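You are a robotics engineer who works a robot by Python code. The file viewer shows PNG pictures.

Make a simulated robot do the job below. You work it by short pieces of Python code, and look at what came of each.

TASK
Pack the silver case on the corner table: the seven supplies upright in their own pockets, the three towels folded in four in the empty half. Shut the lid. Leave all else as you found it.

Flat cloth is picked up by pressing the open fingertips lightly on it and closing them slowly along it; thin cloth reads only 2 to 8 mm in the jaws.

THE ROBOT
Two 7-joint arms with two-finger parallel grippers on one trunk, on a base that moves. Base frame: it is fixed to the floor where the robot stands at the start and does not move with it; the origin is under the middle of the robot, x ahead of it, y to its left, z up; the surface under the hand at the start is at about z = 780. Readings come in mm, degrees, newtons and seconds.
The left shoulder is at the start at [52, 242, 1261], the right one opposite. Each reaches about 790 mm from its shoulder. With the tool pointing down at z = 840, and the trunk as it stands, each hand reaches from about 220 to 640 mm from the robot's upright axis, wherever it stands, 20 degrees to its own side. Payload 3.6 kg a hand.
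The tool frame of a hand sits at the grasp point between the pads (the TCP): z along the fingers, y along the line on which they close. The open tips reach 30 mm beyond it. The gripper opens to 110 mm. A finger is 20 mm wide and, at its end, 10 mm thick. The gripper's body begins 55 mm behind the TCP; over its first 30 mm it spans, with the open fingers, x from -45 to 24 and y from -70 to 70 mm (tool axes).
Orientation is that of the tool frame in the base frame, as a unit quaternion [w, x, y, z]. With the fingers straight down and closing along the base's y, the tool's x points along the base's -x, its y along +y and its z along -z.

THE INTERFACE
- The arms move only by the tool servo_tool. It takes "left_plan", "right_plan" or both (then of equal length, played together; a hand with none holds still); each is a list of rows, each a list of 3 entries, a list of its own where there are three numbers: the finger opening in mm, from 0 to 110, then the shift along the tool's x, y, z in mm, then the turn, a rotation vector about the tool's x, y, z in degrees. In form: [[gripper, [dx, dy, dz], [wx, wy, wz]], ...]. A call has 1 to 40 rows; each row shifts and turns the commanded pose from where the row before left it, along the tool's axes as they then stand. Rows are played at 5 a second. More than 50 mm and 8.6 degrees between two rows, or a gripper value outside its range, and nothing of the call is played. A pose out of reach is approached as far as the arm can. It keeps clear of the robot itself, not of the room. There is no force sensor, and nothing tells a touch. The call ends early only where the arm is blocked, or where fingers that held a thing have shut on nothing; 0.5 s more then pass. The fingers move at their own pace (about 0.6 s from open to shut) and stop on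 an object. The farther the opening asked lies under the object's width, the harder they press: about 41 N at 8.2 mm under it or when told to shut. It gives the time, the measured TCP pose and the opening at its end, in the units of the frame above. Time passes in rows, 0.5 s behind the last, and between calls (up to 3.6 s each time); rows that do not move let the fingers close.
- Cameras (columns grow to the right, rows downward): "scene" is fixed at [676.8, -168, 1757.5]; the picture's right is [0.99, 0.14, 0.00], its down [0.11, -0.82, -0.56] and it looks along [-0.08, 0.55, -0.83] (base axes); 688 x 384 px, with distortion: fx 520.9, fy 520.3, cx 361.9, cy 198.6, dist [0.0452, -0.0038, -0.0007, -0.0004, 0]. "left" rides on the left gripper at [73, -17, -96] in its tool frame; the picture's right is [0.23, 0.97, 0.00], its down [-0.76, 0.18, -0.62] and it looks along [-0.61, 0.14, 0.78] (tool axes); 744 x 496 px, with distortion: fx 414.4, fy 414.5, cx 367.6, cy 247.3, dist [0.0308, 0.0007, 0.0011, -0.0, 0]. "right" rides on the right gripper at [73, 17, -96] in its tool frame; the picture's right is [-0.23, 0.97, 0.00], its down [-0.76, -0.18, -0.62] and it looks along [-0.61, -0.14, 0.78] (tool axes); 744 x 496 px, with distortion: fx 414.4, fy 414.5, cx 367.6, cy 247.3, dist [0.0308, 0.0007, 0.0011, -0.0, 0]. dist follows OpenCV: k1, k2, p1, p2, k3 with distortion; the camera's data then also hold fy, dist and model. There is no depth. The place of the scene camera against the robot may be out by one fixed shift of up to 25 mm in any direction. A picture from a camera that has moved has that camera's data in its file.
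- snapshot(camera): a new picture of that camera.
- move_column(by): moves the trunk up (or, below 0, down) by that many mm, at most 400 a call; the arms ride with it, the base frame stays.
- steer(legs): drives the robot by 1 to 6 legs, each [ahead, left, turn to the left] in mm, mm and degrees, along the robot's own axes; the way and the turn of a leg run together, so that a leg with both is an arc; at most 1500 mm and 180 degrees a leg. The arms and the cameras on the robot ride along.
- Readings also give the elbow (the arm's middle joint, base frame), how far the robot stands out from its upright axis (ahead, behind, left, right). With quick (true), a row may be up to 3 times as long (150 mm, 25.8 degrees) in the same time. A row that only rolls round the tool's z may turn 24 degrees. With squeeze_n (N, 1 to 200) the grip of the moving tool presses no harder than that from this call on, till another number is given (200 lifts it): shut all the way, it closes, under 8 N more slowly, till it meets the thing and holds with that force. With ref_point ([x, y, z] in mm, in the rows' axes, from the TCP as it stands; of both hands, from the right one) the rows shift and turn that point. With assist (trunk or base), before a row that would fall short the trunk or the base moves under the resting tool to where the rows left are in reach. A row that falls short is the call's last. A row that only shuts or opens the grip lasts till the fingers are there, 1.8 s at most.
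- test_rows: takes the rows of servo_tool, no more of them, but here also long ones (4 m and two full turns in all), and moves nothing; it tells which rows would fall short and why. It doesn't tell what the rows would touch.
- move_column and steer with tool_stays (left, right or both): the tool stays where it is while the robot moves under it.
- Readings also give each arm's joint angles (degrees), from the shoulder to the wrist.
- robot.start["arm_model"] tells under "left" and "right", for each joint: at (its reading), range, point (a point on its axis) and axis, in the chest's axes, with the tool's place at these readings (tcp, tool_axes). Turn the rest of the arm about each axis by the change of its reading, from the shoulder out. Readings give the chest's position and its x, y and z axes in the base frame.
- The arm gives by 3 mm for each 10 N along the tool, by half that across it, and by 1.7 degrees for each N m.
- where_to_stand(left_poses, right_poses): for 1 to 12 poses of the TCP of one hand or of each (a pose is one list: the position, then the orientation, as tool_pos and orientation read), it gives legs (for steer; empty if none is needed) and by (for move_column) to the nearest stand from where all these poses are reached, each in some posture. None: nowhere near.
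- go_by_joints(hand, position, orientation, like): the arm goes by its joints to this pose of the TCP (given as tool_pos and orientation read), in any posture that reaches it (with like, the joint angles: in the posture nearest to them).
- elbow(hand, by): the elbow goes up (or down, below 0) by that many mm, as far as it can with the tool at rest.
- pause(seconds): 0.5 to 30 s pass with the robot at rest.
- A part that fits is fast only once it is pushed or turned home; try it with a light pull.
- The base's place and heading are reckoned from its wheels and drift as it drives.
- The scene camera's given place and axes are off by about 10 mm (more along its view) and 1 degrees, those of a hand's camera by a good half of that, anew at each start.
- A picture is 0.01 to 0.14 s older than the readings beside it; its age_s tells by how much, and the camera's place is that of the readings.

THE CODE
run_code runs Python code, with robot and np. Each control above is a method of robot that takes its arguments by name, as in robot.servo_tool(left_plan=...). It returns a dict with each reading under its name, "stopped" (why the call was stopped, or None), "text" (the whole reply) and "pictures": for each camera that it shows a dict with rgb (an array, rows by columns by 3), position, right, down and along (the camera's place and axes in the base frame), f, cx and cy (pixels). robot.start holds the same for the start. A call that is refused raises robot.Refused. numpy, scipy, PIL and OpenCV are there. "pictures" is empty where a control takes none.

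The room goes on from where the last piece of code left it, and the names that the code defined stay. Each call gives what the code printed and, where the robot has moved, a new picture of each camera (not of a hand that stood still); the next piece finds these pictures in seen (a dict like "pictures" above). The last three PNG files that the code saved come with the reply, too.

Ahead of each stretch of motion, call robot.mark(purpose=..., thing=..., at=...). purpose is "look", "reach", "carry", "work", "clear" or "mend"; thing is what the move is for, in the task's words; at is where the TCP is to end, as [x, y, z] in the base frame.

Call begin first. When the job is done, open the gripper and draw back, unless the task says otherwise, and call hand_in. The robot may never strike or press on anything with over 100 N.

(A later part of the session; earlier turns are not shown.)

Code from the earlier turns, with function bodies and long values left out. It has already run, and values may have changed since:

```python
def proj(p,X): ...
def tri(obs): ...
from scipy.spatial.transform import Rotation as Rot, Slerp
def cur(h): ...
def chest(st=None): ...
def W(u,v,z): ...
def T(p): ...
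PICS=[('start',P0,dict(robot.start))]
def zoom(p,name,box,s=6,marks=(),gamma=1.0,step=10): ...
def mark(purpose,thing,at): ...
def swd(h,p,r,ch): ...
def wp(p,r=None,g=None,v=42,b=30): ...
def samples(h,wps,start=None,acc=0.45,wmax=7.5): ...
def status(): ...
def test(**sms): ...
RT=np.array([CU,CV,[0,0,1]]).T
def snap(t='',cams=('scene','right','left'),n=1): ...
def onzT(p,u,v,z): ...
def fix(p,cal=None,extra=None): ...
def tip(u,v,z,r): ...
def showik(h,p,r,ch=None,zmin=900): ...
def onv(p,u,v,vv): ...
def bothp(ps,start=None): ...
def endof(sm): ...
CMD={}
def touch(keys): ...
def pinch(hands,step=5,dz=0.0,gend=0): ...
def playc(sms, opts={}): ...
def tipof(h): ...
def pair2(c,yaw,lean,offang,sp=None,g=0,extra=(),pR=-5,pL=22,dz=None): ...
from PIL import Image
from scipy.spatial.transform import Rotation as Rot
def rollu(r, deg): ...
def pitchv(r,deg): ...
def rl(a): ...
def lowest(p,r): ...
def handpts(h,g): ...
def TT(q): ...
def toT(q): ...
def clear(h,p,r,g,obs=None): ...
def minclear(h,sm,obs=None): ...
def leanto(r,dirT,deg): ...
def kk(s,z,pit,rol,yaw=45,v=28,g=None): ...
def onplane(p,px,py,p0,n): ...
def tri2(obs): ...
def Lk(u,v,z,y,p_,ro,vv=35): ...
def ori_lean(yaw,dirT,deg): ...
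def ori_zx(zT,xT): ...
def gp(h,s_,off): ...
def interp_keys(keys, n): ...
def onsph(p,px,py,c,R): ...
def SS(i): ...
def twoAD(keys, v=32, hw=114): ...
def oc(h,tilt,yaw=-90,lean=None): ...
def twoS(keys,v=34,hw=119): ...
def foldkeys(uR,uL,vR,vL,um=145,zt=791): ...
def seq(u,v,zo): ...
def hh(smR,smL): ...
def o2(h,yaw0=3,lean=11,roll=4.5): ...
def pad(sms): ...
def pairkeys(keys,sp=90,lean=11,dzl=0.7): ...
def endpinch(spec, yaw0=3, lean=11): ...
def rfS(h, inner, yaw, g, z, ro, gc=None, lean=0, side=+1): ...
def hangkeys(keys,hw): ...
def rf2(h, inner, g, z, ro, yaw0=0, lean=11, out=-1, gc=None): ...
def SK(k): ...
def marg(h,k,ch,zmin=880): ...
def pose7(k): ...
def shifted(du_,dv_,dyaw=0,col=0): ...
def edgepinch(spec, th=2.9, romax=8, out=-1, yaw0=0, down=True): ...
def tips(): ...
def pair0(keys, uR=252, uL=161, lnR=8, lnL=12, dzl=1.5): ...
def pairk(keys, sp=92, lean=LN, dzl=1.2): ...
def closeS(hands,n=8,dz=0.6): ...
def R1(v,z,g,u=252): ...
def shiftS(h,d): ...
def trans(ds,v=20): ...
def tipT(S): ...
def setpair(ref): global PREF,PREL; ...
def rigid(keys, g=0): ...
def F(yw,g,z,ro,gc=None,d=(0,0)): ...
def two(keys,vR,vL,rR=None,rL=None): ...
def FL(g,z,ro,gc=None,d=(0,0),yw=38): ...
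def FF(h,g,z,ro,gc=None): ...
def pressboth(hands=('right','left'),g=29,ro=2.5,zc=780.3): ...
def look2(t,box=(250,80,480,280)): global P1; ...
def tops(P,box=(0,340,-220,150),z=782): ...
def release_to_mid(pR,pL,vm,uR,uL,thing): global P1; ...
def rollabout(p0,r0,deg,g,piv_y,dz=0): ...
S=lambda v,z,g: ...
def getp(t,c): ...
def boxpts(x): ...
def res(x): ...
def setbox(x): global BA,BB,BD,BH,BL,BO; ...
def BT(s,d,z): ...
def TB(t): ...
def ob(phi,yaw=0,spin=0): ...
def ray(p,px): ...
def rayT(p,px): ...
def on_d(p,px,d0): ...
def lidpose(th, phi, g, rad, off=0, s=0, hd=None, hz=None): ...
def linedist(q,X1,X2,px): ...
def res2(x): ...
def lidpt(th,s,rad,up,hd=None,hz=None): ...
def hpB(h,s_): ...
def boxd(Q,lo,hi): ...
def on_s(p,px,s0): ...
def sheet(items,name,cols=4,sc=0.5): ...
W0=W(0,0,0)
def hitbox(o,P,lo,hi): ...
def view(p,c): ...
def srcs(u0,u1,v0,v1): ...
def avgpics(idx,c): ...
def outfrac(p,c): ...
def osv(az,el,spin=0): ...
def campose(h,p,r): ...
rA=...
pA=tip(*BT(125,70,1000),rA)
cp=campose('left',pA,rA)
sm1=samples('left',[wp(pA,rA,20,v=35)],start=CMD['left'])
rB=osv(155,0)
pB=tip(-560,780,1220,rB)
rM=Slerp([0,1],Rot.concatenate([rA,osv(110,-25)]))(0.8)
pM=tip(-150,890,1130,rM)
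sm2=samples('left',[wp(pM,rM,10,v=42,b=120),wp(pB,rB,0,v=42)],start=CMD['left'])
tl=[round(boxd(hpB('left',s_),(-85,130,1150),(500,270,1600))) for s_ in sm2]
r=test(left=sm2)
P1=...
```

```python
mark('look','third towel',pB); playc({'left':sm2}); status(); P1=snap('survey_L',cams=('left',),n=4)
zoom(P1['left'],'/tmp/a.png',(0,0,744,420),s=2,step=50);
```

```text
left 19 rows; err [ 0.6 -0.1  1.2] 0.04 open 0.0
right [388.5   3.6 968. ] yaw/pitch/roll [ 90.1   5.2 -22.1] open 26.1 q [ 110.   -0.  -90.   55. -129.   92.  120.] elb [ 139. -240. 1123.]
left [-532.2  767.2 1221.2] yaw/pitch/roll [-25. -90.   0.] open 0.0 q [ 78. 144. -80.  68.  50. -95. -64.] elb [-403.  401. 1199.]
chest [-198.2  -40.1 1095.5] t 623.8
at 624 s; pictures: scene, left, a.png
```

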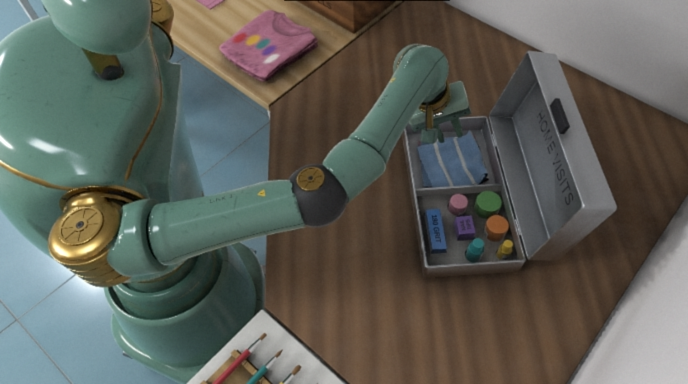

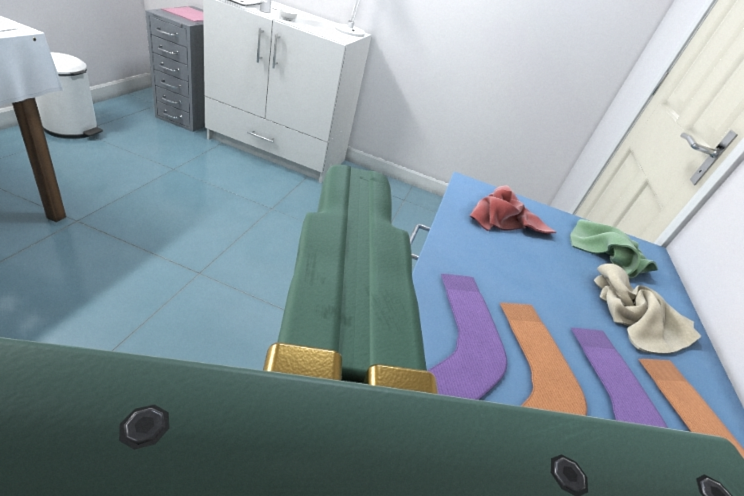

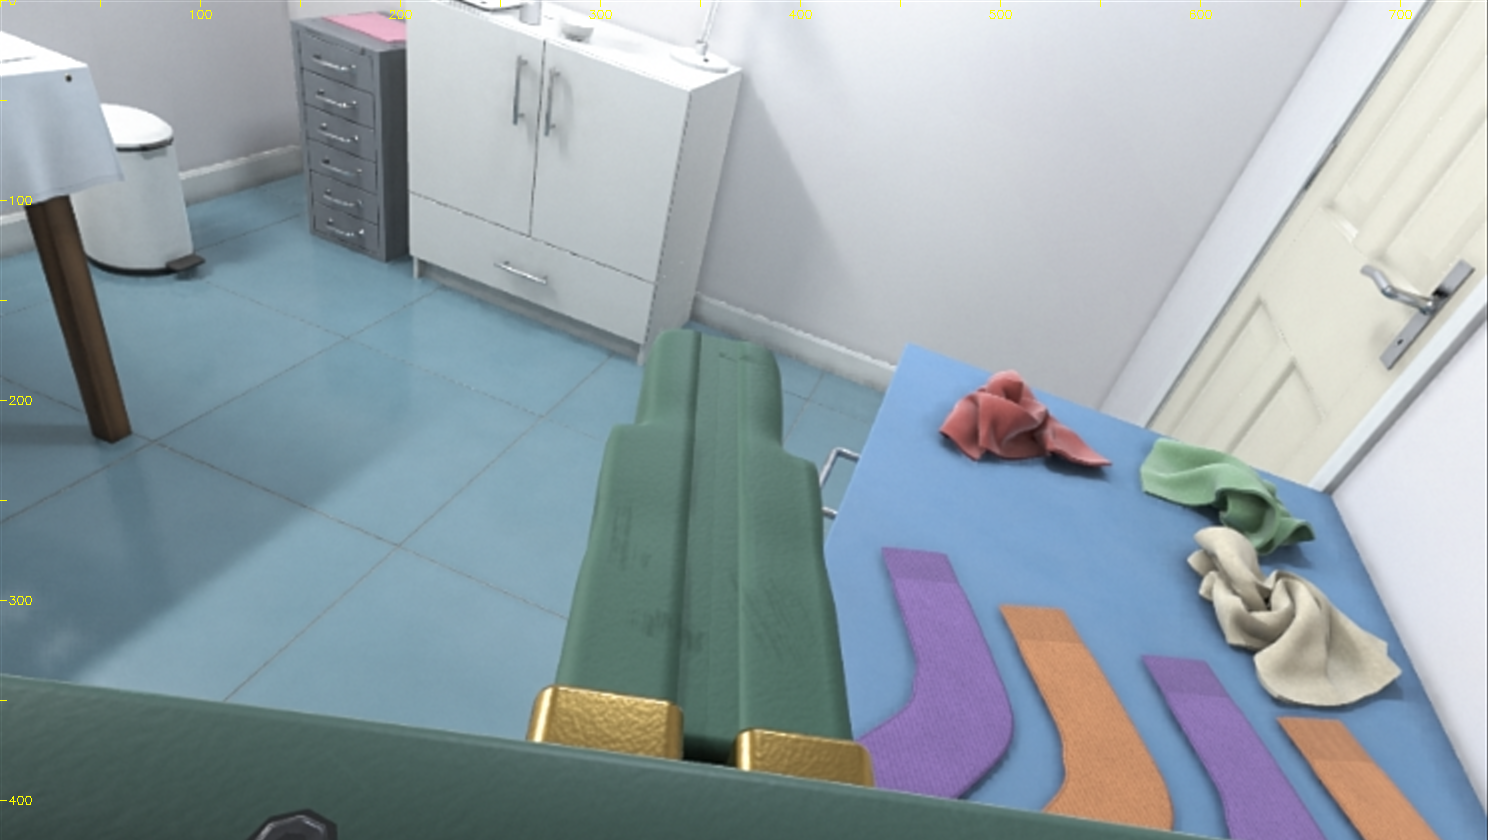

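```python
zoom(P1['left'],'/tmp/b.png',(130,0,380,70),s=6,step=20)
print(np.round(onzT(P1['left'],185,13,690)),np.round(onzT(P1['left'],505,215,790)),np.round(onzT(P1['left'],56,218,0)))
for i,px in((102,(22,322)),(49,(20,300))): print('black',np.round(onzT(PICS[i][1]['right'],*px,30)))
a=zoom(PICS[102][1]['right'],None,(0,200,160,380),s=4); b=zoom(PICS[49][1]['right'],None,(0,200,160,380),s=4); Image.fromarray(np.hstack([a,b])).save('/tmp/a.png')
r0_=CMD['right'][1]
for (u,v,z,az,el,mid) in((-560,-860,1220,-150,0,(150,-620,1130,-60,-30)),(-620,-780,1250,-162,0,(120,-650,1130,-65,-30))):
    rB=osv(az,el); pB=tip(u,v,z,rB); rM=osv(mid[3],mid[4]); pM=tip(*mid[:3],rM)
    r1=Slerp([0,1],Rot.concatenate([r0_,rM]))(0.4); p1=tip(330,-230,1080,r1); r3=osv(-105,-10); p3=tip(-230,-900,1200,r3)
    smR=samples('right',[wp(p1,r1,15,v=42,b=100),wp(pM,rM,0,v=42,b=150),wp(p3,r3,0,v=42,b=150),wp(pB,rB,0,v=42)],start=CMD['right'])
    print((u,v,z,az),len(smR),test(right=smR[:40])['text'][:330]); print(minclear('right',smR))
```

```text
[-3135.  1011.   690.] [-1074.  1539.   790.] [-2284.   379.     0.]
black [-1464. -1019.    30.]
black [-1291.  -928.    30.]
37 rows; test: right hand would fall short: row 15, 16, 17, 18, 19, 20, 21, 22, 23, 24, 25, 26, 27, 28, 29, 30, 31, 32, 33, 34, 35, 36, 37 (row 15: joint 1, 5 at its end (1 is at the shoulder); short by 14.0 mm and 1.0 degrees; another posture of the arm reaches the last pose; with assist the robot looks for a place from which the rows are in reach)
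(-560, -860, 1220, -150) 37 right hand would fall short: row 15, 16, 17, 18, 19, 20, 21, 22, 23, 24, 25, 26, 27, 28, 29, 30, 31, 32, 33, 34, 35, 36, 37 (row 15: joint 1, 5 at its end (1 is at the shoulder); short by 14.0 mm and 1.0 degrees; another posture of the arm reaches the last pose; with assist the robot looks for a place from which the rows are in 
{'front': (115, 0), 'left': (172, 0), 'back': (158, 0), 'div': (116, 0), 'sup': (112, 0), 'tall': (157, 2), 'lid': (136, 0), 'table': (154, 0)}
38 rows; test: right hand would fall short: row 15, 16, 17, 18, 19, 20, 21, 22, 23, 24, 25, 26, 27, 28, 29, 30, 31, 32, 33, 34, 35, 36, 37, 38 (row 15: joint 1, 5 at its end (1 is at the shoulder); short by 21.0 mm and 2.0 degrees; another posture of the arm reaches the last pose; with assist the robot looks for a place from which the rows are in reach)
(-620, -780, 1250, -162) 38 right hand would fall short: row 15, 16, 17, 18, 19, 20, 21, 22, 23, 24, 25, 26, 27, 28, 29, 30, 31, 32, 33, 34, 35, 36, 37, 38 (row 15: joint 1, 5 at its end (1 is at the shoulder); short by 21.0 mm and 2.0 degrees; another posture of the arm reaches the last pose; with assist the robot looks for a place from which the rows are
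{'front': (115, 0), 'left': (173, 0), 'back': (158, 0), 'div': (116, 0), 'sup': (112, 0), 'tall': (157, 2), 'lid': (136, 0), 'table': (154, 0)}
at 624 s; pictures: scene, b.png, a.png
```

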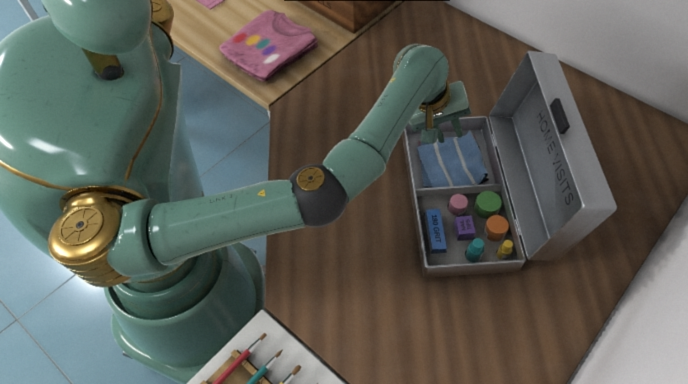

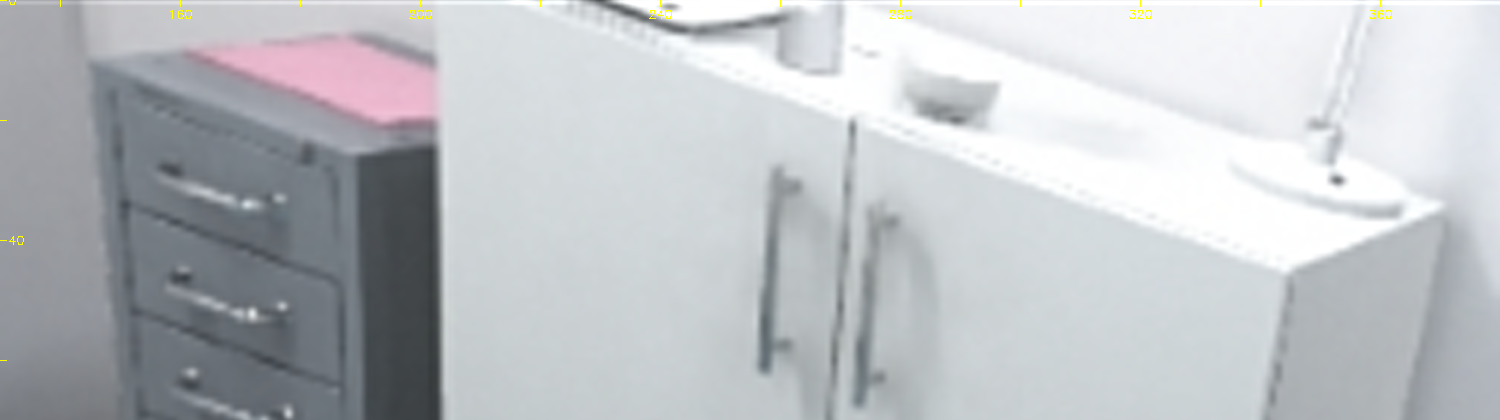

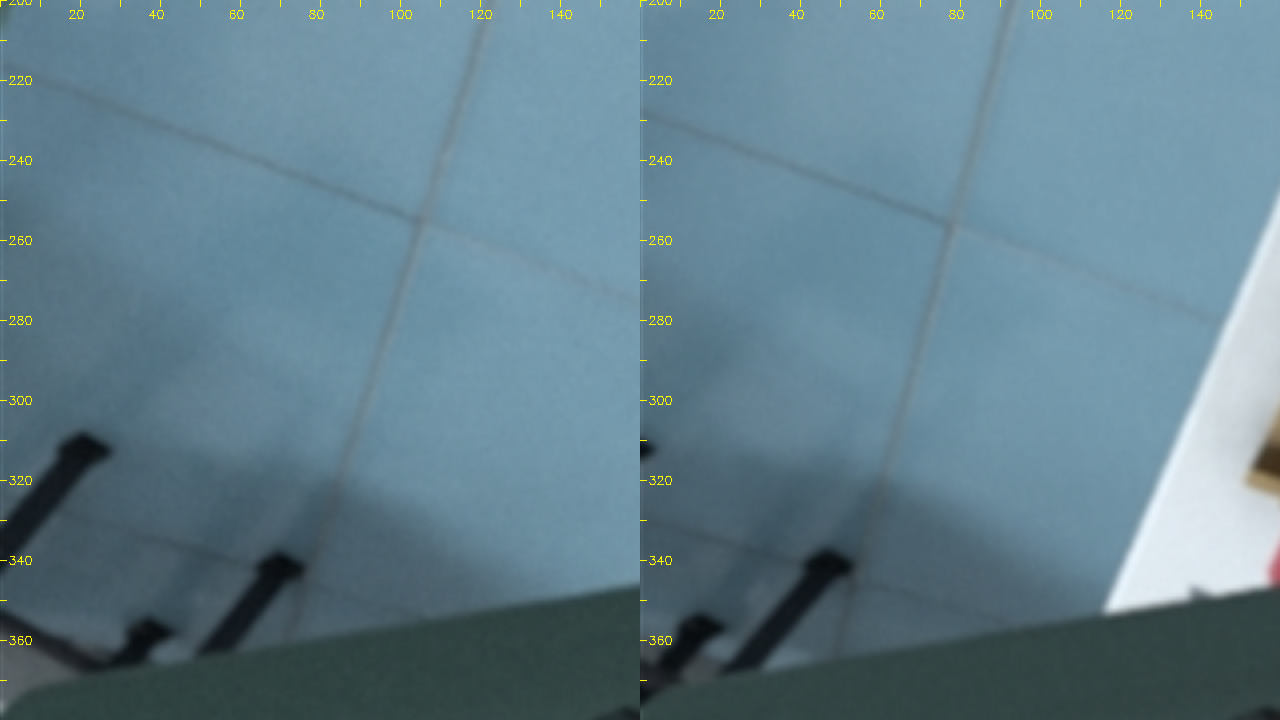

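```python
def hookpose(th,phi,g,dep,gap,s,Re=208):
    t,f=np.radians(th),np.radians(phi); rh=np.array([-np.cos(t),np.sin(t)]); nh=np.array([np.sin(t),np.cos(t)]); zt=np.array([np.cos(f),-np.sin(f)]); yt=np.array([np.sin(f),np.cos(f)])
    E=np.array([208,895.])+Re*rh+6.8*nh
    U=E+dep*zt+gap*yt if th>=phi else E-dep*rh+gap*nh
    c=U-g/2*yt; r=ob(phi); return tip(*BT(s,c[0],c[1]),r),r,g
rM=Slerp([0,1],Rot.concatenate([CMD['left'][1],ob(8)]))(0.5)
wps=[wp(tip(-130,850,1130,rM),rM,40,v=42,b=150),wp(tip(*BT(-105,95,1066),ob(8)),ob(8),90,v=42,b=50),wp(tip(*BT(-120,170,1067),ob(8)),ob(8),90,v=28)]
smL=samples('left',wps,start=CMD['left'])
wps2=[wp(tip(*BT(-120,211,1066),ob(10)),ob(10),90,v=16,b=10),wp(*hookpose(91.4,27,90,26,5,-120),v=12,b=3),wp(*hookpose(91.4,27,90,26,-0.5,-120),v=8,b=3)]+[wp(*hookpose(*a),v=20,b=25) for a in((80,29,82,26,-1,-120),(66,34,62,25,-1,-116),(52,39,46,24,0,-110),(40,41,40,24,0,-104))]
smH=samples('left',wps2,start=smL[-1])
for sm_ in(smL,smH):
    print('teal',[round(boxd(hpB('left',s_),(-82,152,1155),(500,270,1600))) for s_ in sm_]); print('wall',min(round(265-hpB('left',s_)[:,1].max()) for s_ in sm_))
print('lid',[round(boxd(hpB('left',s_),(-137,205,780),(137,221,1104))) for s_ in smL],[round(boxd(hpB('left',s_),(-34,205,780),(34,221,1126))) for s_ in smL][-6:])
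print(len(smL),len(smH)); print(test(left=smL+smH[::2][:39-len(smL)]+[smH[-1]])['text'][:400])
```

```text
teal [399, 385, 361, 334, 308, 281, 253, 226, 202, 182, 166, 148, 129, 116, 106, 97, 89, 81, 74, 68, 63, 50, 41, 34, 33]
wall 87
teal [32, 31, 20, 15, 14, 14, 14, 14, 14, 22, 36, 50, 65, 80, 95, 111, 120]
wall 17
lid [526, 506, 479, 454, 433, 404, 371, 340, 312, 281, 252, 229, 214, 182, 160, 148, 139, 131, 123, 115, 108, 91, 65, 40, 30] [114, 112, 107, 94, 83, 81]
25 17
35 rows; test: every row is in reach
every row is in reach
at 624 s; pictures: scene
```

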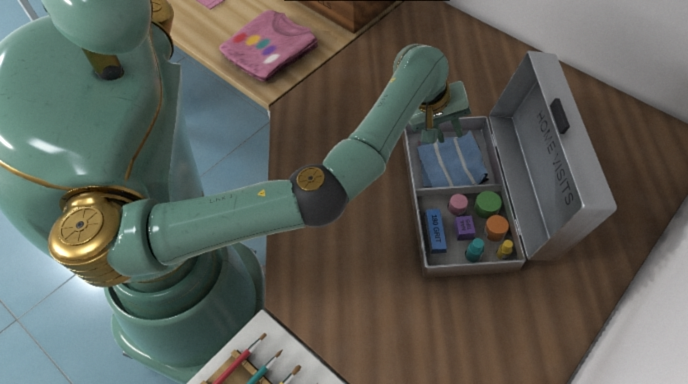

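```python
BC=getp('box_corner','left')
for px in((553,0),(440,205)): print('wall foot',np.round(TB(onzT(BC,*px,784))))
mark('reach','towel box lid',hookpose(91.4,27,90,26,0,-120)[0]); playc({'left':smL}); status(); P1=snap('pre_hook',cams=('left',),n=2)
```

```text
wall foot [400. 265. 784.]
wall foot [175. 273. 784.]
left 25 rows; err [-0.2  0.1 -1.4] 0.27 open 90.1
right [388.8   3.6 967.9] yaw/pitch/roll [ 90.1   5.2 -22.1] open 26.1 q [ 110.   -0.  -90.   55. -129.   92.  120.] elb [ 138. -240. 1123.]
left [ 320.8  631.5 1069.8] yaw/pitch/roll [-43.8   1.2  81.9] open 90.1 q [ 90.  77. -72.  86.  27. -62.   5.] elb [-102.  503. 1077.]
chest [-198.2  -40.2 1096. ] t 629.9
at 630 s; pictures: scene, left
```

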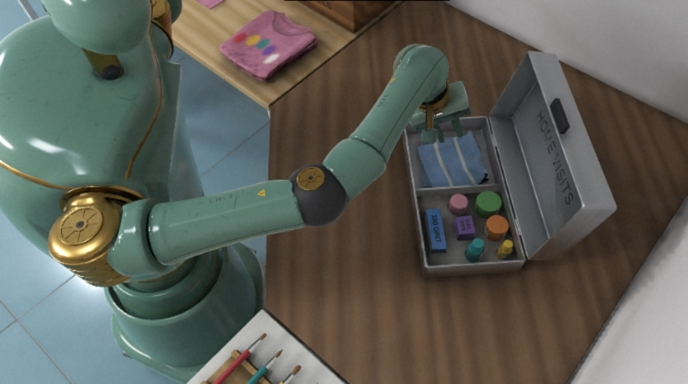

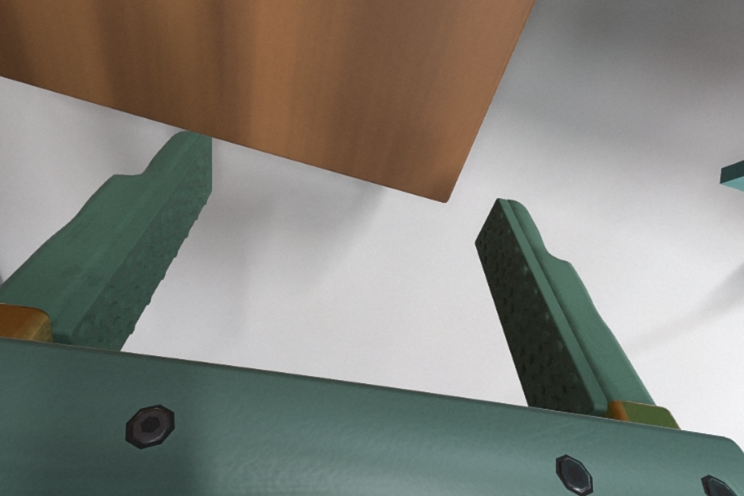

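```python
K_=P1['left']; LF=getp('lid_free','left'); L9=getp('lid91','left')
X,e=tri([(fix(K_),447,203.5),(fix(LF),386,241),(fix(L9),354,276)]); print('corner',np.round(TB(T(X)),1),np.round(e,1), np.round(on_s(K_,(447,203.5),-137),1), np.round(on_d(K_,(447,203.5),213),1))
X,e=tri([(fix(K_),720,182),(fix(LF),587,246),(fix(L9),613,306)]); print('teal',np.round(TB(T(X)),1),np.round(e,1))
print(np.round(TB(tipT(cur('left'))),1))
```

```text
corner [-134.3  209.4 1103.1] [0.1 0.3 0.4] [-137.   214.7 1104.1] [-136.1  213.  1103.7]
teal [ -80.3  157.5 1153.3] [0.1 0.2 0.2]
[-119.6  169.9 1065.6]
at 630 s; pictures: none, as the robot has not moved
```

```python
smH=samples('left',wps2,start=CMD['left'])
mark('work','towel box lid',hookpose(0,35,30,20,0,0)[0]); playc({'left':smH}); status(); P1=snap('lid40',cams=('left',),n=2)
```

```text
left 17 rows; err [-1.1  0.1 -1.2] 0.41 open 41.3
right [388.7   3.6 968. ] yaw/pitch/roll [ 90.1   5.2 -22.1] open 26.1 q [ 110.   -0.  -90.   55. -129.   92.  120.] elb [ 138. -240. 1123.]
left [ 234.4  569.2 1021.9] yaw/pitch/roll [-45.6  -0.3  49.3] open 41.3 q [ 94.  86. -70. 103.  76. -90.  -2.] elb [-150.  513. 1094.]
chest [-198.3  -40.2 1096. ] t 633.6
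at 634 s; pictures: scene, left
```

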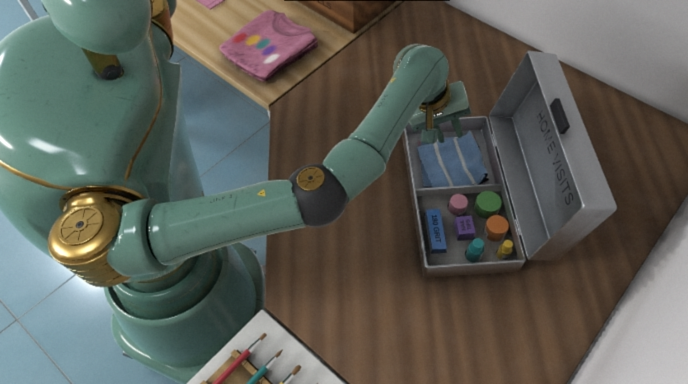

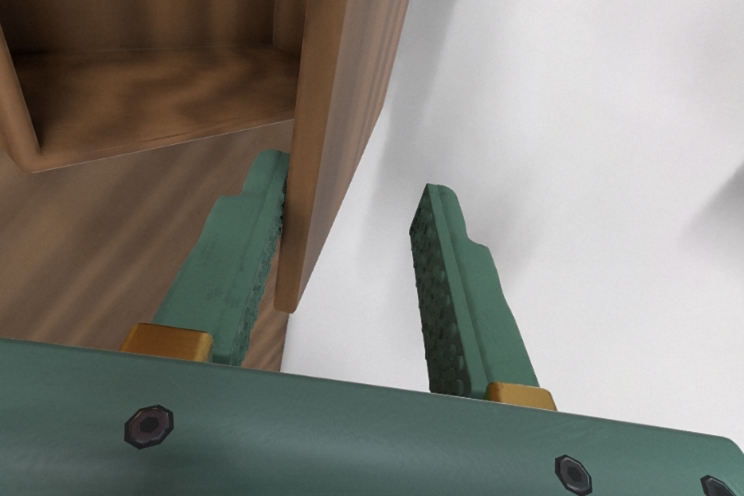

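```python
p_,r_=cur('left'); Lp=TB(T(p_+r_.apply([0,-20.6,30]))); print(np.round(Lp,1),np.degrees(np.arctan2(Lp[2]-895,205-Lp[1])),np.hypot(Lp[2]-895,205-Lp[1]))
arc3=[(31,25,42,186,0,-85),(29,23,42,188,0,-15),(22,27,42,202,1,0),(14,30,42,210,5,0)]
wps=[wp(*lidpose(*a),v=22,b=20) for a in arc3]+[wp(*lidpose(5,30,42,212,8,0),v=14,b=10),wp(*lidpose(0,30,42,213,15,0),v=8,b=5),wp(tip(*BT(-3,-42,902),ob(30)),ob(30),42,v=22)]
smA=samples('left',wps,start=CMD['left']); r=test(left=smA); print(r['text'][:200])
if 'every row' in r['text']:
    playc({'left':smA}); P1=snap('box_shut',cams=('left',),n=2)
```

```text
[-103.    44.3  986.7] 29.71304507803608 185.04934132841947
18 rows; test: every row is in reach
every row is in reach
left 18 rows; err [-0.8  0.2 -0.7] 0.07 open 41.3
at 638 s; pictures: scene, left
```

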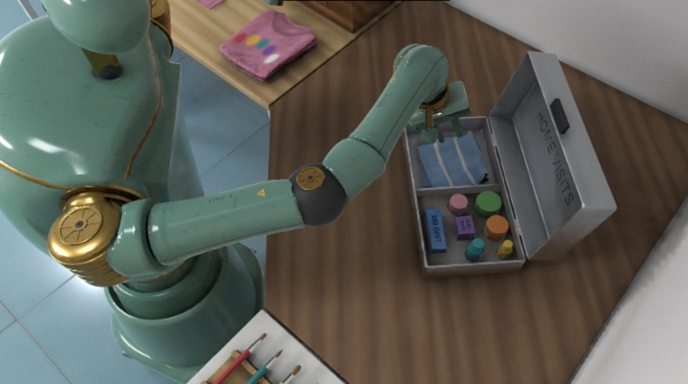

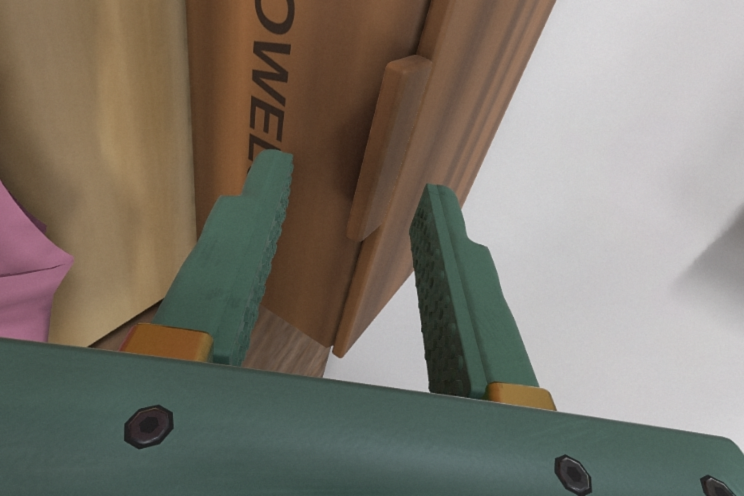

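```python
def oside(az,phi):
    a,f=np.radians(az),np.radians(phi); h=np.array([np.cos(a),np.sin(a),0]); Z=np.array([0,0,1.]); z=np.cos(f)*h-np.sin(f)*Z; y=np.sin(f)*h+np.cos(f)*Z
    return Rot.from_matrix(RT@np.stack([np.cross(y,z),y,z],1))
for (u,v,z,az,phi) in((545,330,1040,-32,18),(520,340,1010,-38,20),(535,390,1020,-35,15)):
    rr=oside(az,phi); p=tip(u,v,z,rr); cp=campose('left',p,rr); o=T(cp['position'])
    print((u,v,z,az,phi),round(swd('left',p,rr,chest())),np.round(o),np.round(proj(cp,[W(620,100,790),W(650,0,790),W(700,-150,790),W(780,0,790)])).tolist())
    g=np.array([(uu,vv,795.) for vv in(100,0,-100,-170) for uu in np.arange(580,800,10)])
    hid=hitbox(o,g,(527,-226,815),(585,145,880))|hitbox(o,g,(540,-226,880),(603,145,950))|hitbox(o,g,(560,-226,950),(630,145,1050))
    print('  hidden up to u',[int(g[(g[:,1]==vv)&hid][:,0].max()) if ((g[:,1]==vv)&hid).any() else None for vv in(100,0,-100,-170)])
    rM=ob(28,-25); sm=samples('left',[wp(tip(*BT(-120,-70,960),rM),rM,15,v=42,b=80),wp(p,rr,0,v=42)],start=CMD['left']); print('  ',len(sm),test(left=sm)['text'][:260],minclear('left',sm)['lid'])
```

```text
(545, 330, 1040, -32, 18) 605 [ 478.  458. 1063.] [[154.0, 155.0], [203.0, 182.0], [250.0, 204.0], [253.0, 105.0]]
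  hidden up to u [600, 630, 700, 720]
15 rows; test: every row is in reach
   15 every row is in reach (181, 14)
(520, 340, 1010, -38, 20) 606 [ 467.  474. 1037.] [[217.0, 126.0], [258.0, 151.0], [297.0, 172.0], [302.0, 72.0]]
  hidden up to u [600, 630, 700, 730]
15 rows; test: every row is in reach
   15 every row is in reach (194, 14)
(535, 390, 1020, -35, 15) 631 [ 474.  522. 1036.] [[187.0, 172.0], [225.0, 189.0], [262.0, 203.0], [264.0, 113.0]]
  hidden up to u [590, 620, 680, 710]
15 rows; test: left hand would fall short: row 14, 15 (row 14: the arm is stretched; short by 14.0 mm and 2.0 degrees; the last pose is in reach with the trunk moved by -100.0 mm; with assist the robot looks for a place from which the rows are in reach)
   15 left hand would fall short: row 14, 15 (row 14: the arm is stretched; short by 14.0 mm and 2.0 degrees; the last pose is in reach with the trunk moved by -100.0 mm; with assist the robot looks for a place from which the rows are in reach) (240, 14)
at 638 s; pictures: scene
```

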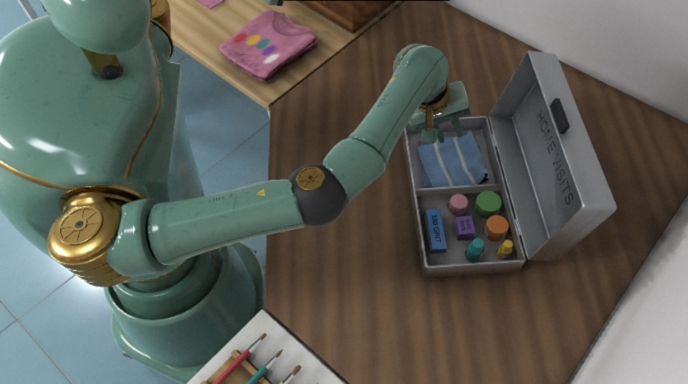

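```python
rr=oside(-32,18); p=tip(537,332,1035,rr); rM=ob(28,-22)
sm=samples('left',[wp(tip(*BT(-100,-65,965),rM),rM,15,v=42,b=80),wp(p,rr,0,v=42)],start=CMD['left'])
bx=[round(boxd(hpB('left',s_),(-137,-22,780),(137,205,903))) for s_ in sm]; print(bx, min(hh([CMD['right']],sm)))
r=test(left=sm); print(r['text'][:200])
if 'every row' in r['text'] and min(bx)>8:
    mark('look','third towel',p); playc({'left':sm}); status(); P1=snap('behind_lid',cams=('left',),n=3); zoom(P1['left'],'/tmp/a.png',(0,0,500,360),s=2.6,step=50,gamma=0.8)
```

```text
[24, 34, 46, 56, 61, 69, 86, 79, 92, 109, 130, 157, 179, 191, 196] 292
15 rows; test: every row is in reach
every row is in reach
left 15 rows; err [-0.6 -0.1 -1.6] 0.27 open 0.0
right [388.8   4.2 967.7] yaw/pitch/roll [ 90.1   5.2 -22.1] open 26.1 q [ 110.   -0.  -90.   55. -129.   92.  120.] elb [ 137. -240. 1123.]
left [ 512.2  347.  1042.7] yaw/pitch/roll [-122.1   -0.1   71.7] open 0.0 q [  97.   33.  -54.   27.  132.  -59. -136.] elb [  83.  360. 1075.]
chest [-198.2  -39.8 1095.8] t 641.6
at 642 s; pictures: scene, left, a.png
```

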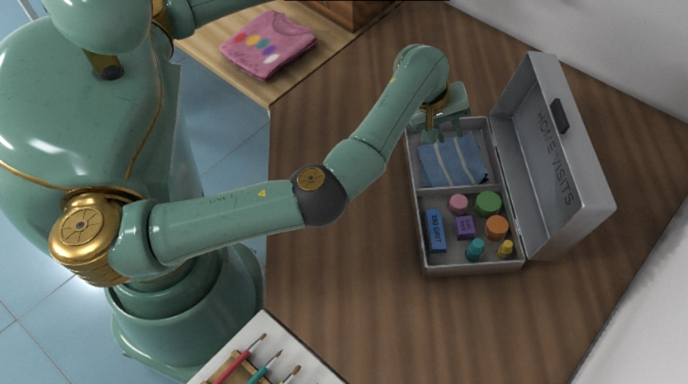

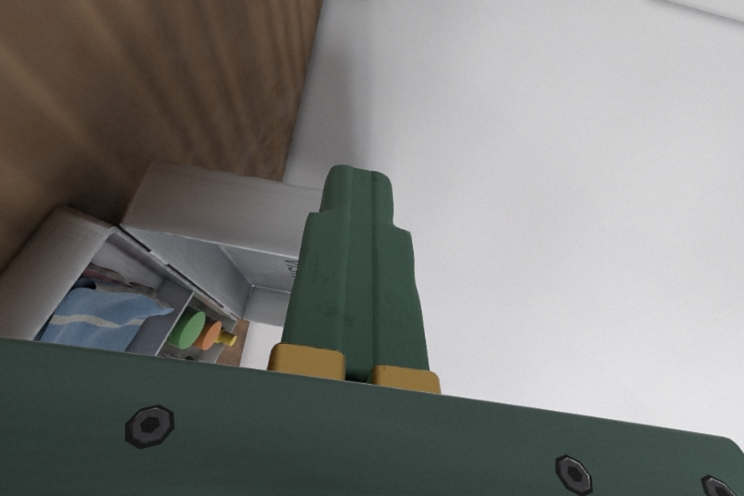

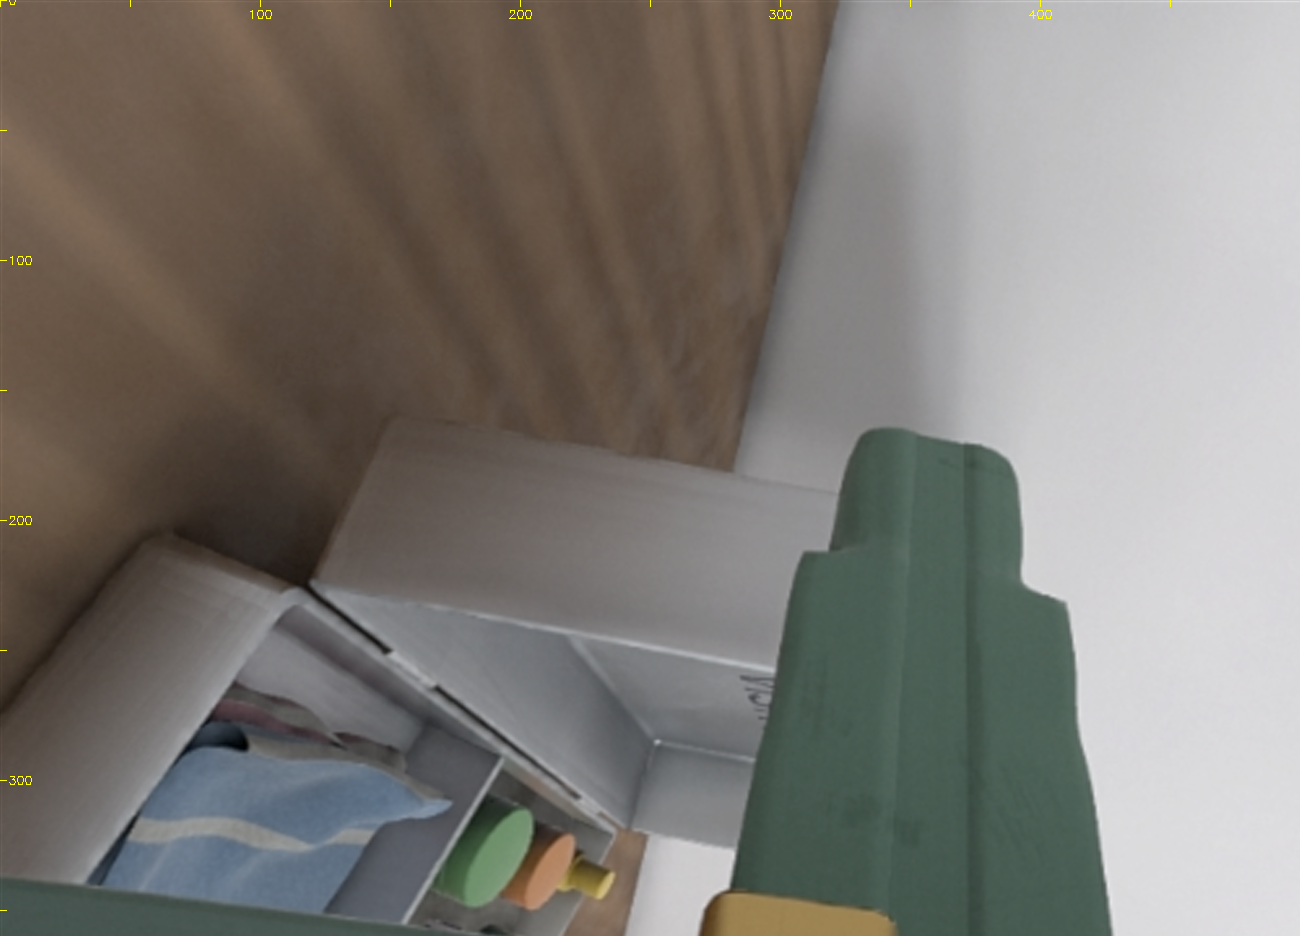

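```python
BLp=P1['left']; Sx=snap('scene_now2',cams=('scene',),n=4)['scene']
def hidpoly(p,pxs,z): return np.array([onzT(p,*q,z)[:2] for q in pxs])
for z in(783,810):
    print(z,'left view edge',np.round(hidpoly(BLp,[(152,160),(200,167),(245,175),(282,181)],z)).tolist())
    print(z,'scene edge',np.round(hidpoly(Sx,[(556,54),(586,130),(616,208),(585,236),(557,260),(528,260)],z)).tolist())
print(np.round(hidpoly(PICS[15][1]['right'],[(600,205),(640,290),(560,285)],783)))
zoom(PICS[15][1]['right'],'/tmp/a.png',(450,60,744,330),s=4,gamma=0.7);
```

```text
783 left view edge [[612.0, 93.0], [654.0, 20.0], [712.0, -84.0], [786.0, -214.0]]
783 scene edge [[769.0, 393.0], [771.0, 129.0], [770.0, -93.0], [682.0, -157.0], [608.0, -208.0], [549.0, -205.0]]
810 left view edge [[599.0, 128.0], [637.0, 62.0], [689.0, -31.0], [755.0, -149.0]]
810 scene edge [[752.0, 364.0], [754.0, 107.0], [753.0, -108.0], [668.0, -171.0], [596.0, -221.0], [538.0, -217.0]]
[[ 518. -255.]
 [ 715. -163.]
 [ 666. -259.]]
at 642 s; pictures: a.png
```

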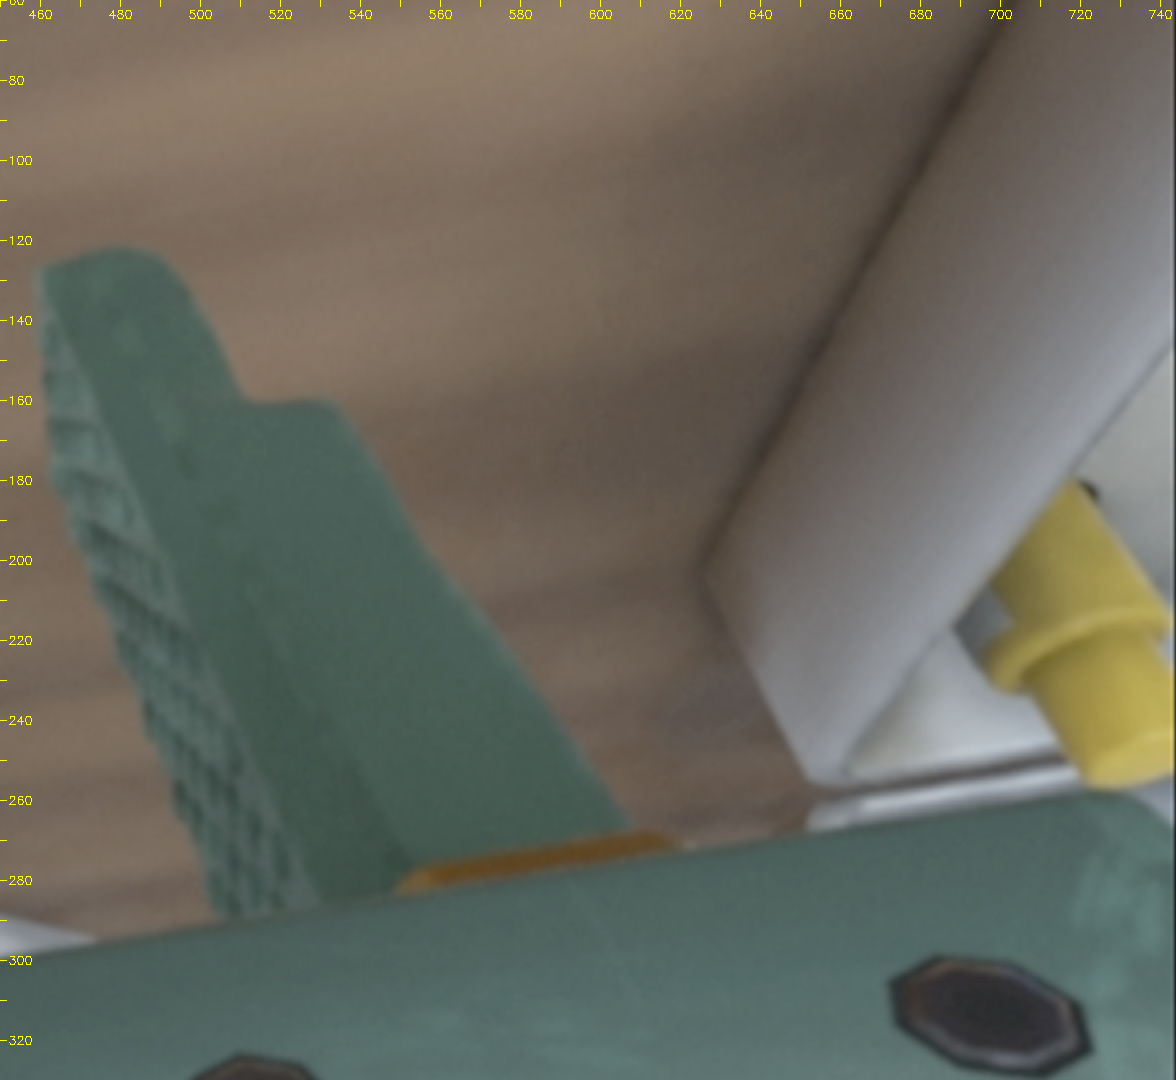

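```python
r0_=CMD['right'][1]
opts=[]
for name,ks in dict(
  a=[((300,-260,1060),osv(-85,-70)),((60,-620,1120),osv(-110,-45)),((-330,-880,1200),osv(-130,-10)),((-540,-840,1230),osv(-148,3))],
  b=[((320,-300,1060),osv(-75,-65)),((120,-700,1130),osv(-85,-30)),((-250,-950,1220),osv(-115,-5)),((-540,-860,1230),osv(-148,3))],
  c=[((280,-300,1060),osv(-120,-80)),((0,-600,1080),osv(-150,-65)),((-300,-780,1130),osv(-150,-35)),((-560,-800,1230),osv(-150,3))],
  d=[((280,-300,1100),osv(-100,-75)),((30,-680,1200),osv(-120,-40)),((-280,-880,1320),osv(-135,-10)),((-480,-840,1350),osv(-150,0))]).items():
    smR=samples('right',[wp(tip(*p_,r_),r_,g,v=42,b=130) for (p_,r_),g in zip(ks,(15,0,0,0))],start=CMD['right'])
    t=test(right=smR[:40])['text']; print(name,len(smR),t[:300].replace('\n',' ')); opts.append((name,smR))
rB=osv(-150,3); showik('right',tip(-560,-800,1230,rB),rB)
```

```text
35 rows; test: right hand would fall short: row 15, 16, 17, 18, 19, 20, 21, 22, 23, 24, 25, 26, 27, 28, 29, 30, 31, 32, 33, 34, 35 (row 15: joint 1, 6 at its end (1 is at the shoulder); short by 22.0 mm and 2.0 degrees; another posture of the arm reaches the last pose; with assist the robot looks for a place from which the rows are in reach)
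a 35 right hand would fall short: row 15, 16, 17, 18, 19, 20, 21, 22, 23, 24, 25, 26, 27, 28, 29, 30, 31, 32, 33, 34, 35 (row 15: joint 1, 6 at its end (1 is at the shoulder); short by 22.0 mm and 2.0 degrees; another posture of the arm reaches the last pose; with assist the robot looks for a place from 
37 rows; test: right hand would fall short: row 16, 17, 18, 19, 20, 21, 22, 23, 24, 25, 26, 27, 28, 29, 30, 31, 32, 33, 34, 35, 36, 37 (row 16: joint 1, 5 at its end (1 is at the shoulder); short by 33.0 mm and 3.0 degrees; another posture of the arm reaches the last pose; with assist the robot looks for a place from which the rows are in reach)
b 37 right hand would fall short: row 16, 17, 18, 19, 20, 21, 22, 23, 24, 25, 26, 27, 28, 29, 30, 31, 32, 33, 34, 35, 36, 37 (row 16: joint 1, 5 at its end (1 is at the shoulder); short by 33.0 mm and 3.0 degrees; another posture of the arm reaches the last pose; with assist the robot looks for a place f
34 rows; test: right hand would fall short: row 15, 16, 17, 18, 19, 20, 21, 22, 23, 24, 25, 26, 27, 28, 29, 30, 31, 32, 33, 34 (row 15: joint 1, 6 at its end (1 is at the shoulder); short by 22.0 mm and 2.0 degrees; another posture of the arm reaches the last pose; with assist the robot looks for a place from which the rows are in reach)
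c 34 right hand would fall short: row 15, 16, 17, 18, 19, 20, 21, 22, 23, 24, 25, 26, 27, 28, 29, 30, 31, 32, 33, 34 (row 15: joint 1, 6 at its end (1 is at the shoulder); short by 22.0 mm and 2.0 degrees; another posture of the arm reaches the last pose; with assist the robot looks for a place from whic
35 rows; test: right hand would fall short: row 15, 16, 17, 18, 19, 20, 21, 22, 23, 24, 25, 26, 27, 28, 29, 30, 31, 32, 33, 34, 35 (row 15: joint 1, 6 at its end (1 is at the shoulder); short by 26.0 mm and 2.0 degrees; another posture of the arm reaches the last pose; with assist the robot looks for a place from which the rows are in reach)
d 35 right hand would fall short: row 15, 16, 17, 18, 19, 20, 21, 22, 23, 24, 25, 26, 27, 28, 29, 30, 31, 32, 33, 34, 35 (row 15: joint 1, 6 at its end (1 is at the shoulder); short by 26.0 mm and 2.0 degrees; another posture of the arm reaches the last pose; with assist the robot looks for a place from 
right [-534. -785. 1228.] d 472
   J2<90 J6+ phi 130 170 best 150 [-49.  38. 132.  88. 129.  90.  10.] 15 elbow [-380. -497. 1003.]
   J2<90 J6- phi 130 170 best 150 [ -49.   38.  132.   88.    2.  -90. -117.] 15 elbow [-380. -497. 1003.]
   J2>90 J6+ phi -20 170 best 170 [144. 133. -42.  88. 123.  81.   1.] 14 elbow [-328. -529.  982.]
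   J2>90 J6- phi -20 170 best 170 [ 144.  133.  -42.   88.  -11.  -81. -133.] 14 elbow [-328. -529.  982.]
at 642 s; pictures: scene
```

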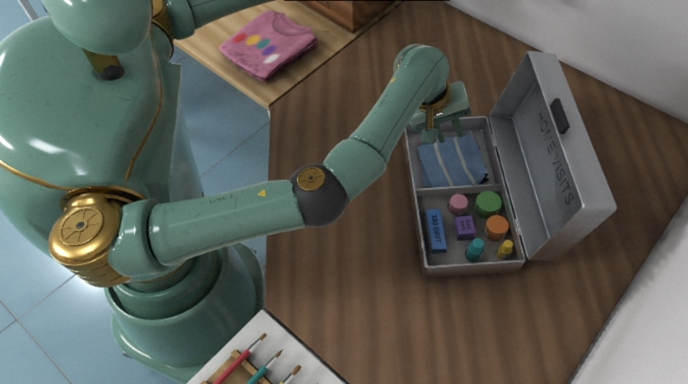

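```python
def walld(h,sm):
    m=1e9
    for s_ in sm:
        X=s_[0]+s_[1].apply(handpts(h,s_[2])); Y=(X-W0)@RT
        m=min(m,((1000-(Y[:,0]-Y[:,1]))/1.414).min(),((1132-(Y[:,0]+Y[:,1]))/1.414).min())
    return round(m)
opts={}
for name,ks in dict(
  a=[((340,-250,1080),osv(-80,-60)),((90,-600,1250),osv(-122,2))],
  b=[((340,-250,1080),osv(-80,-60)),((120,-500,1300),osv(-125,0))],
  c=[((340,-280,1050),osv(-80,-55)),((20,-680,1150),osv(-125,3))],
  d=[((340,-280,1050),osv(-70,-50)),((150,-640,1200),oside(-100,5))],
  e=[((340,-280,1050),osv(-70,-50)),((130,-600,1250),osv(-112,5,-35))],
  f=[((340,-280,1050),osv(-70,-50)),((130,-600,1250),osv(-112,5,35))]).items():
    smR=samples('right',[wp(tip(*p_,r_),r_,g,v=42,b=130) for (p_,r_),g in zip(ks,(15,0,0,0))],start=CMD['right'])
    t=test(right=smR[:40]); opts[name]=smR; print(name,walld('right',smR))
```

```text
20 rows; test: right hand would fall short: row 14, 15, 16, 17, 18, 19, 20 (row 14: joint 3, 6 at its end (1 is at the shoulder); short by 29.0 mm and 5.0 degrees; another posture of the arm reaches the last pose; with assist the robot looks for a place from which the rows are in reach)
a 170
19 rows; test: right hand would fall short: row 13, 14, 15, 16, 17, 18, 19 (row 13: joint 3, 6 at its end (1 is at the shoulder); short by 22.0 mm and 5.0 degrees; another posture of the arm reaches the last pose; with assist the robot looks for a place from which the rows are in reach)
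b 215
21 rows; test: right hand would fall short: row 14, 15, 16, 17, 18, 19, 20, 21 (row 14: joint 3, 6 at its end (1 is at the shoulder); short by 22.0 mm and 3.0 degrees; another posture of the arm reaches the last pose; with assist the robot looks for a place from which the rows are in reach)
c 158
21 rows; test: right hand would fall short: row 16, 17, 18, 19, 20, 21 (row 16: joint 3, 5 at its end (1 is at the shoulder); short by 32.0 mm and 7.0 degrees; another posture of the arm reaches the last pose; with assist the robot looks for a place from which the rows are in reach)
d 131
19 rows; test: right hand would fall short: row 14, 15, 16, 17, 18, 19 (row 14: joint 3, 5, 6 at its end (1 is at the shoulder); short by 30.0 mm and 5.0 degrees; another posture of the arm reaches the last pose; with assist the robot looks for a place from which the rows are in reach)
e 158
21 rows; test: right hand would fall short: row 15, 16, 17, 18, 19, 20, 21 (row 15: joint 3, 5 at its end (1 is at the shoulder); short by 22.0 mm and 5.0 degrees; another posture of the arm reaches the last pose; with assist the robot looks for a place from which the rows are in reach)
f 148
at 642 s; pictures: scene
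```

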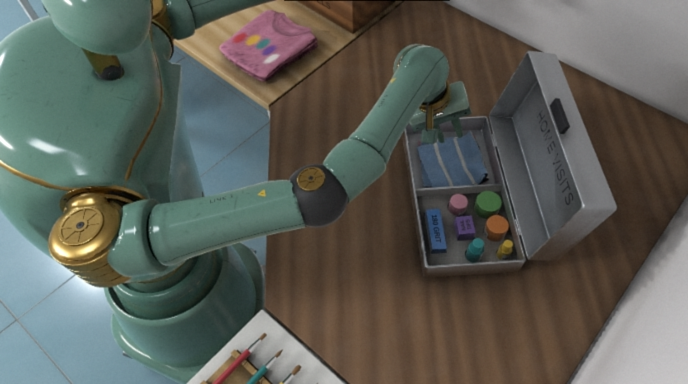

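```python
def odown(az,tilt):
    a,t=np.radians(az),np.radians(tilt); h=np.array([np.cos(a),np.sin(a),0]); Z=np.array([0,0,1.]); z=np.sin(t)*h-np.cos(t)*Z; x=-np.cos(t)*h-np.sin(t)*Z
    return Rot.from_matrix(RT@np.stack([x,np.cross(z,x),z],1))
opts={}
for name,ks in dict(
  a=[((300,-250,1030),odown(160,5)),((60,-540,1150),odown(-140,30))],
  b=[((300,-250,1030),odown(160,5)),((100,-450,1150),odown(-135,28))],
  c=[((280,-280,1000),odown(160,5)),((-20,-640,1080),odown(-145,32))],
  d=[((280,-280,1000),odown(160,5)),((40,-600,1020),odown(-140,36))]).items():
    smR=samples('right',[wp(tip(*p_,r_),r_,g,v=42,b=130) for (p_,r_),g in zip(ks,(15,0,0,0))],start=CMD['right'])
    t=test(right=smR[:40]); opts[name]=smR; print(name,walld('right',smR))
for name,ks in dict(
  L1=[((450,100,1250),osv(-60,-5,-45)),((200,-250,1380),osv(-115,0))],
  L2=[((450,100,1250),osv(-60,-5,45)),((200,-250,1380),osv(-115,0))]).items():
    smL=samples('left',[wp(tip(*p_,r_),r_,0,v=42,b=130) for (p_,r_) in ks],start=CMD['left'])
    t=test(left=smL[:40]); opts[name]=smL; print(name,np.degrees((ks[0][1].inv()*CMD['left'][1]).magnitude()))
```

```text
21 rows; test: right hand would fall short: row 18, 19, 20, 21 (row 18: joint 1, 6 at its end (1 is at the shoulder); short by 41.0 mm and 7.0 degrees; another posture of the arm reaches the last pose; with assist the robot looks for a place from which the rows are in reach)
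a 191
21 rows; test: right hand would fall short: row 19, 20, 21 (row 19: joint 1, 6 at its end (1 is at the shoulder); short by 23.0 mm and 5.0 degrees; another posture of the arm reaches the last pose; with assist the robot looks for a place from which the rows are in reach)
b 205
23 rows; test: right hand would fall short: row 18, 19, 20, 21, 22, 23 (row 18: joint 1, 6 at its end (1 is at the shoulder); short by 35.0 mm and 4.0 degrees; another posture of the arm reaches the last pose; with assist the robot looks for a place from which the rows are in reach)
c 177
21 rows; test: right hand would fall short: row 18, 19, 20, 21 (row 18: joint 3, 6 at its end (1 is at the shoulder); short by 22.0 mm and 4.0 degrees; another posture of the arm reaches the last pose; with assist the robot looks for a place from which the rows are in reach)
d 173
21 rows; test: left hand would fall short: row 18, 19, 20, 21 (row 18: joint 2, 7 at its end (1 is at the shoulder); short by 35.0 mm and 6.0 degrees; no clear posture reaches the last pose from here; it does with the base 100.0 mm ahead and 0.0 to the left; it does with the tool turned by [0.0, 0.0, 30.0] degrees about the base axes; with assist the robot looks for a place from which the rows are in reach)
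L1 58.565503565002714
32 rows; test: left hand would fall short: row 10, 11, 12, 13, 14, 15, 16, 17, 18, 19, 20, 21, 22, 23, 24, 25, 26, 27, 28, 29, 30, 31, 32 (row 10: joint 7 at its end (1 is at the shoulder); short by 11.0 mm and 5.0 degrees; no clear posture reaches the last pose from here; it does with the base 100.0 mm ahead and 0.0 to the left; it does with the tool turned by [0.0, 0.0, 30.0] degrees about the base axes; with assist the robot looks for a place from which the rows are in reach)
L2 142.14527989241878
at 642 s; pictures: scene
```

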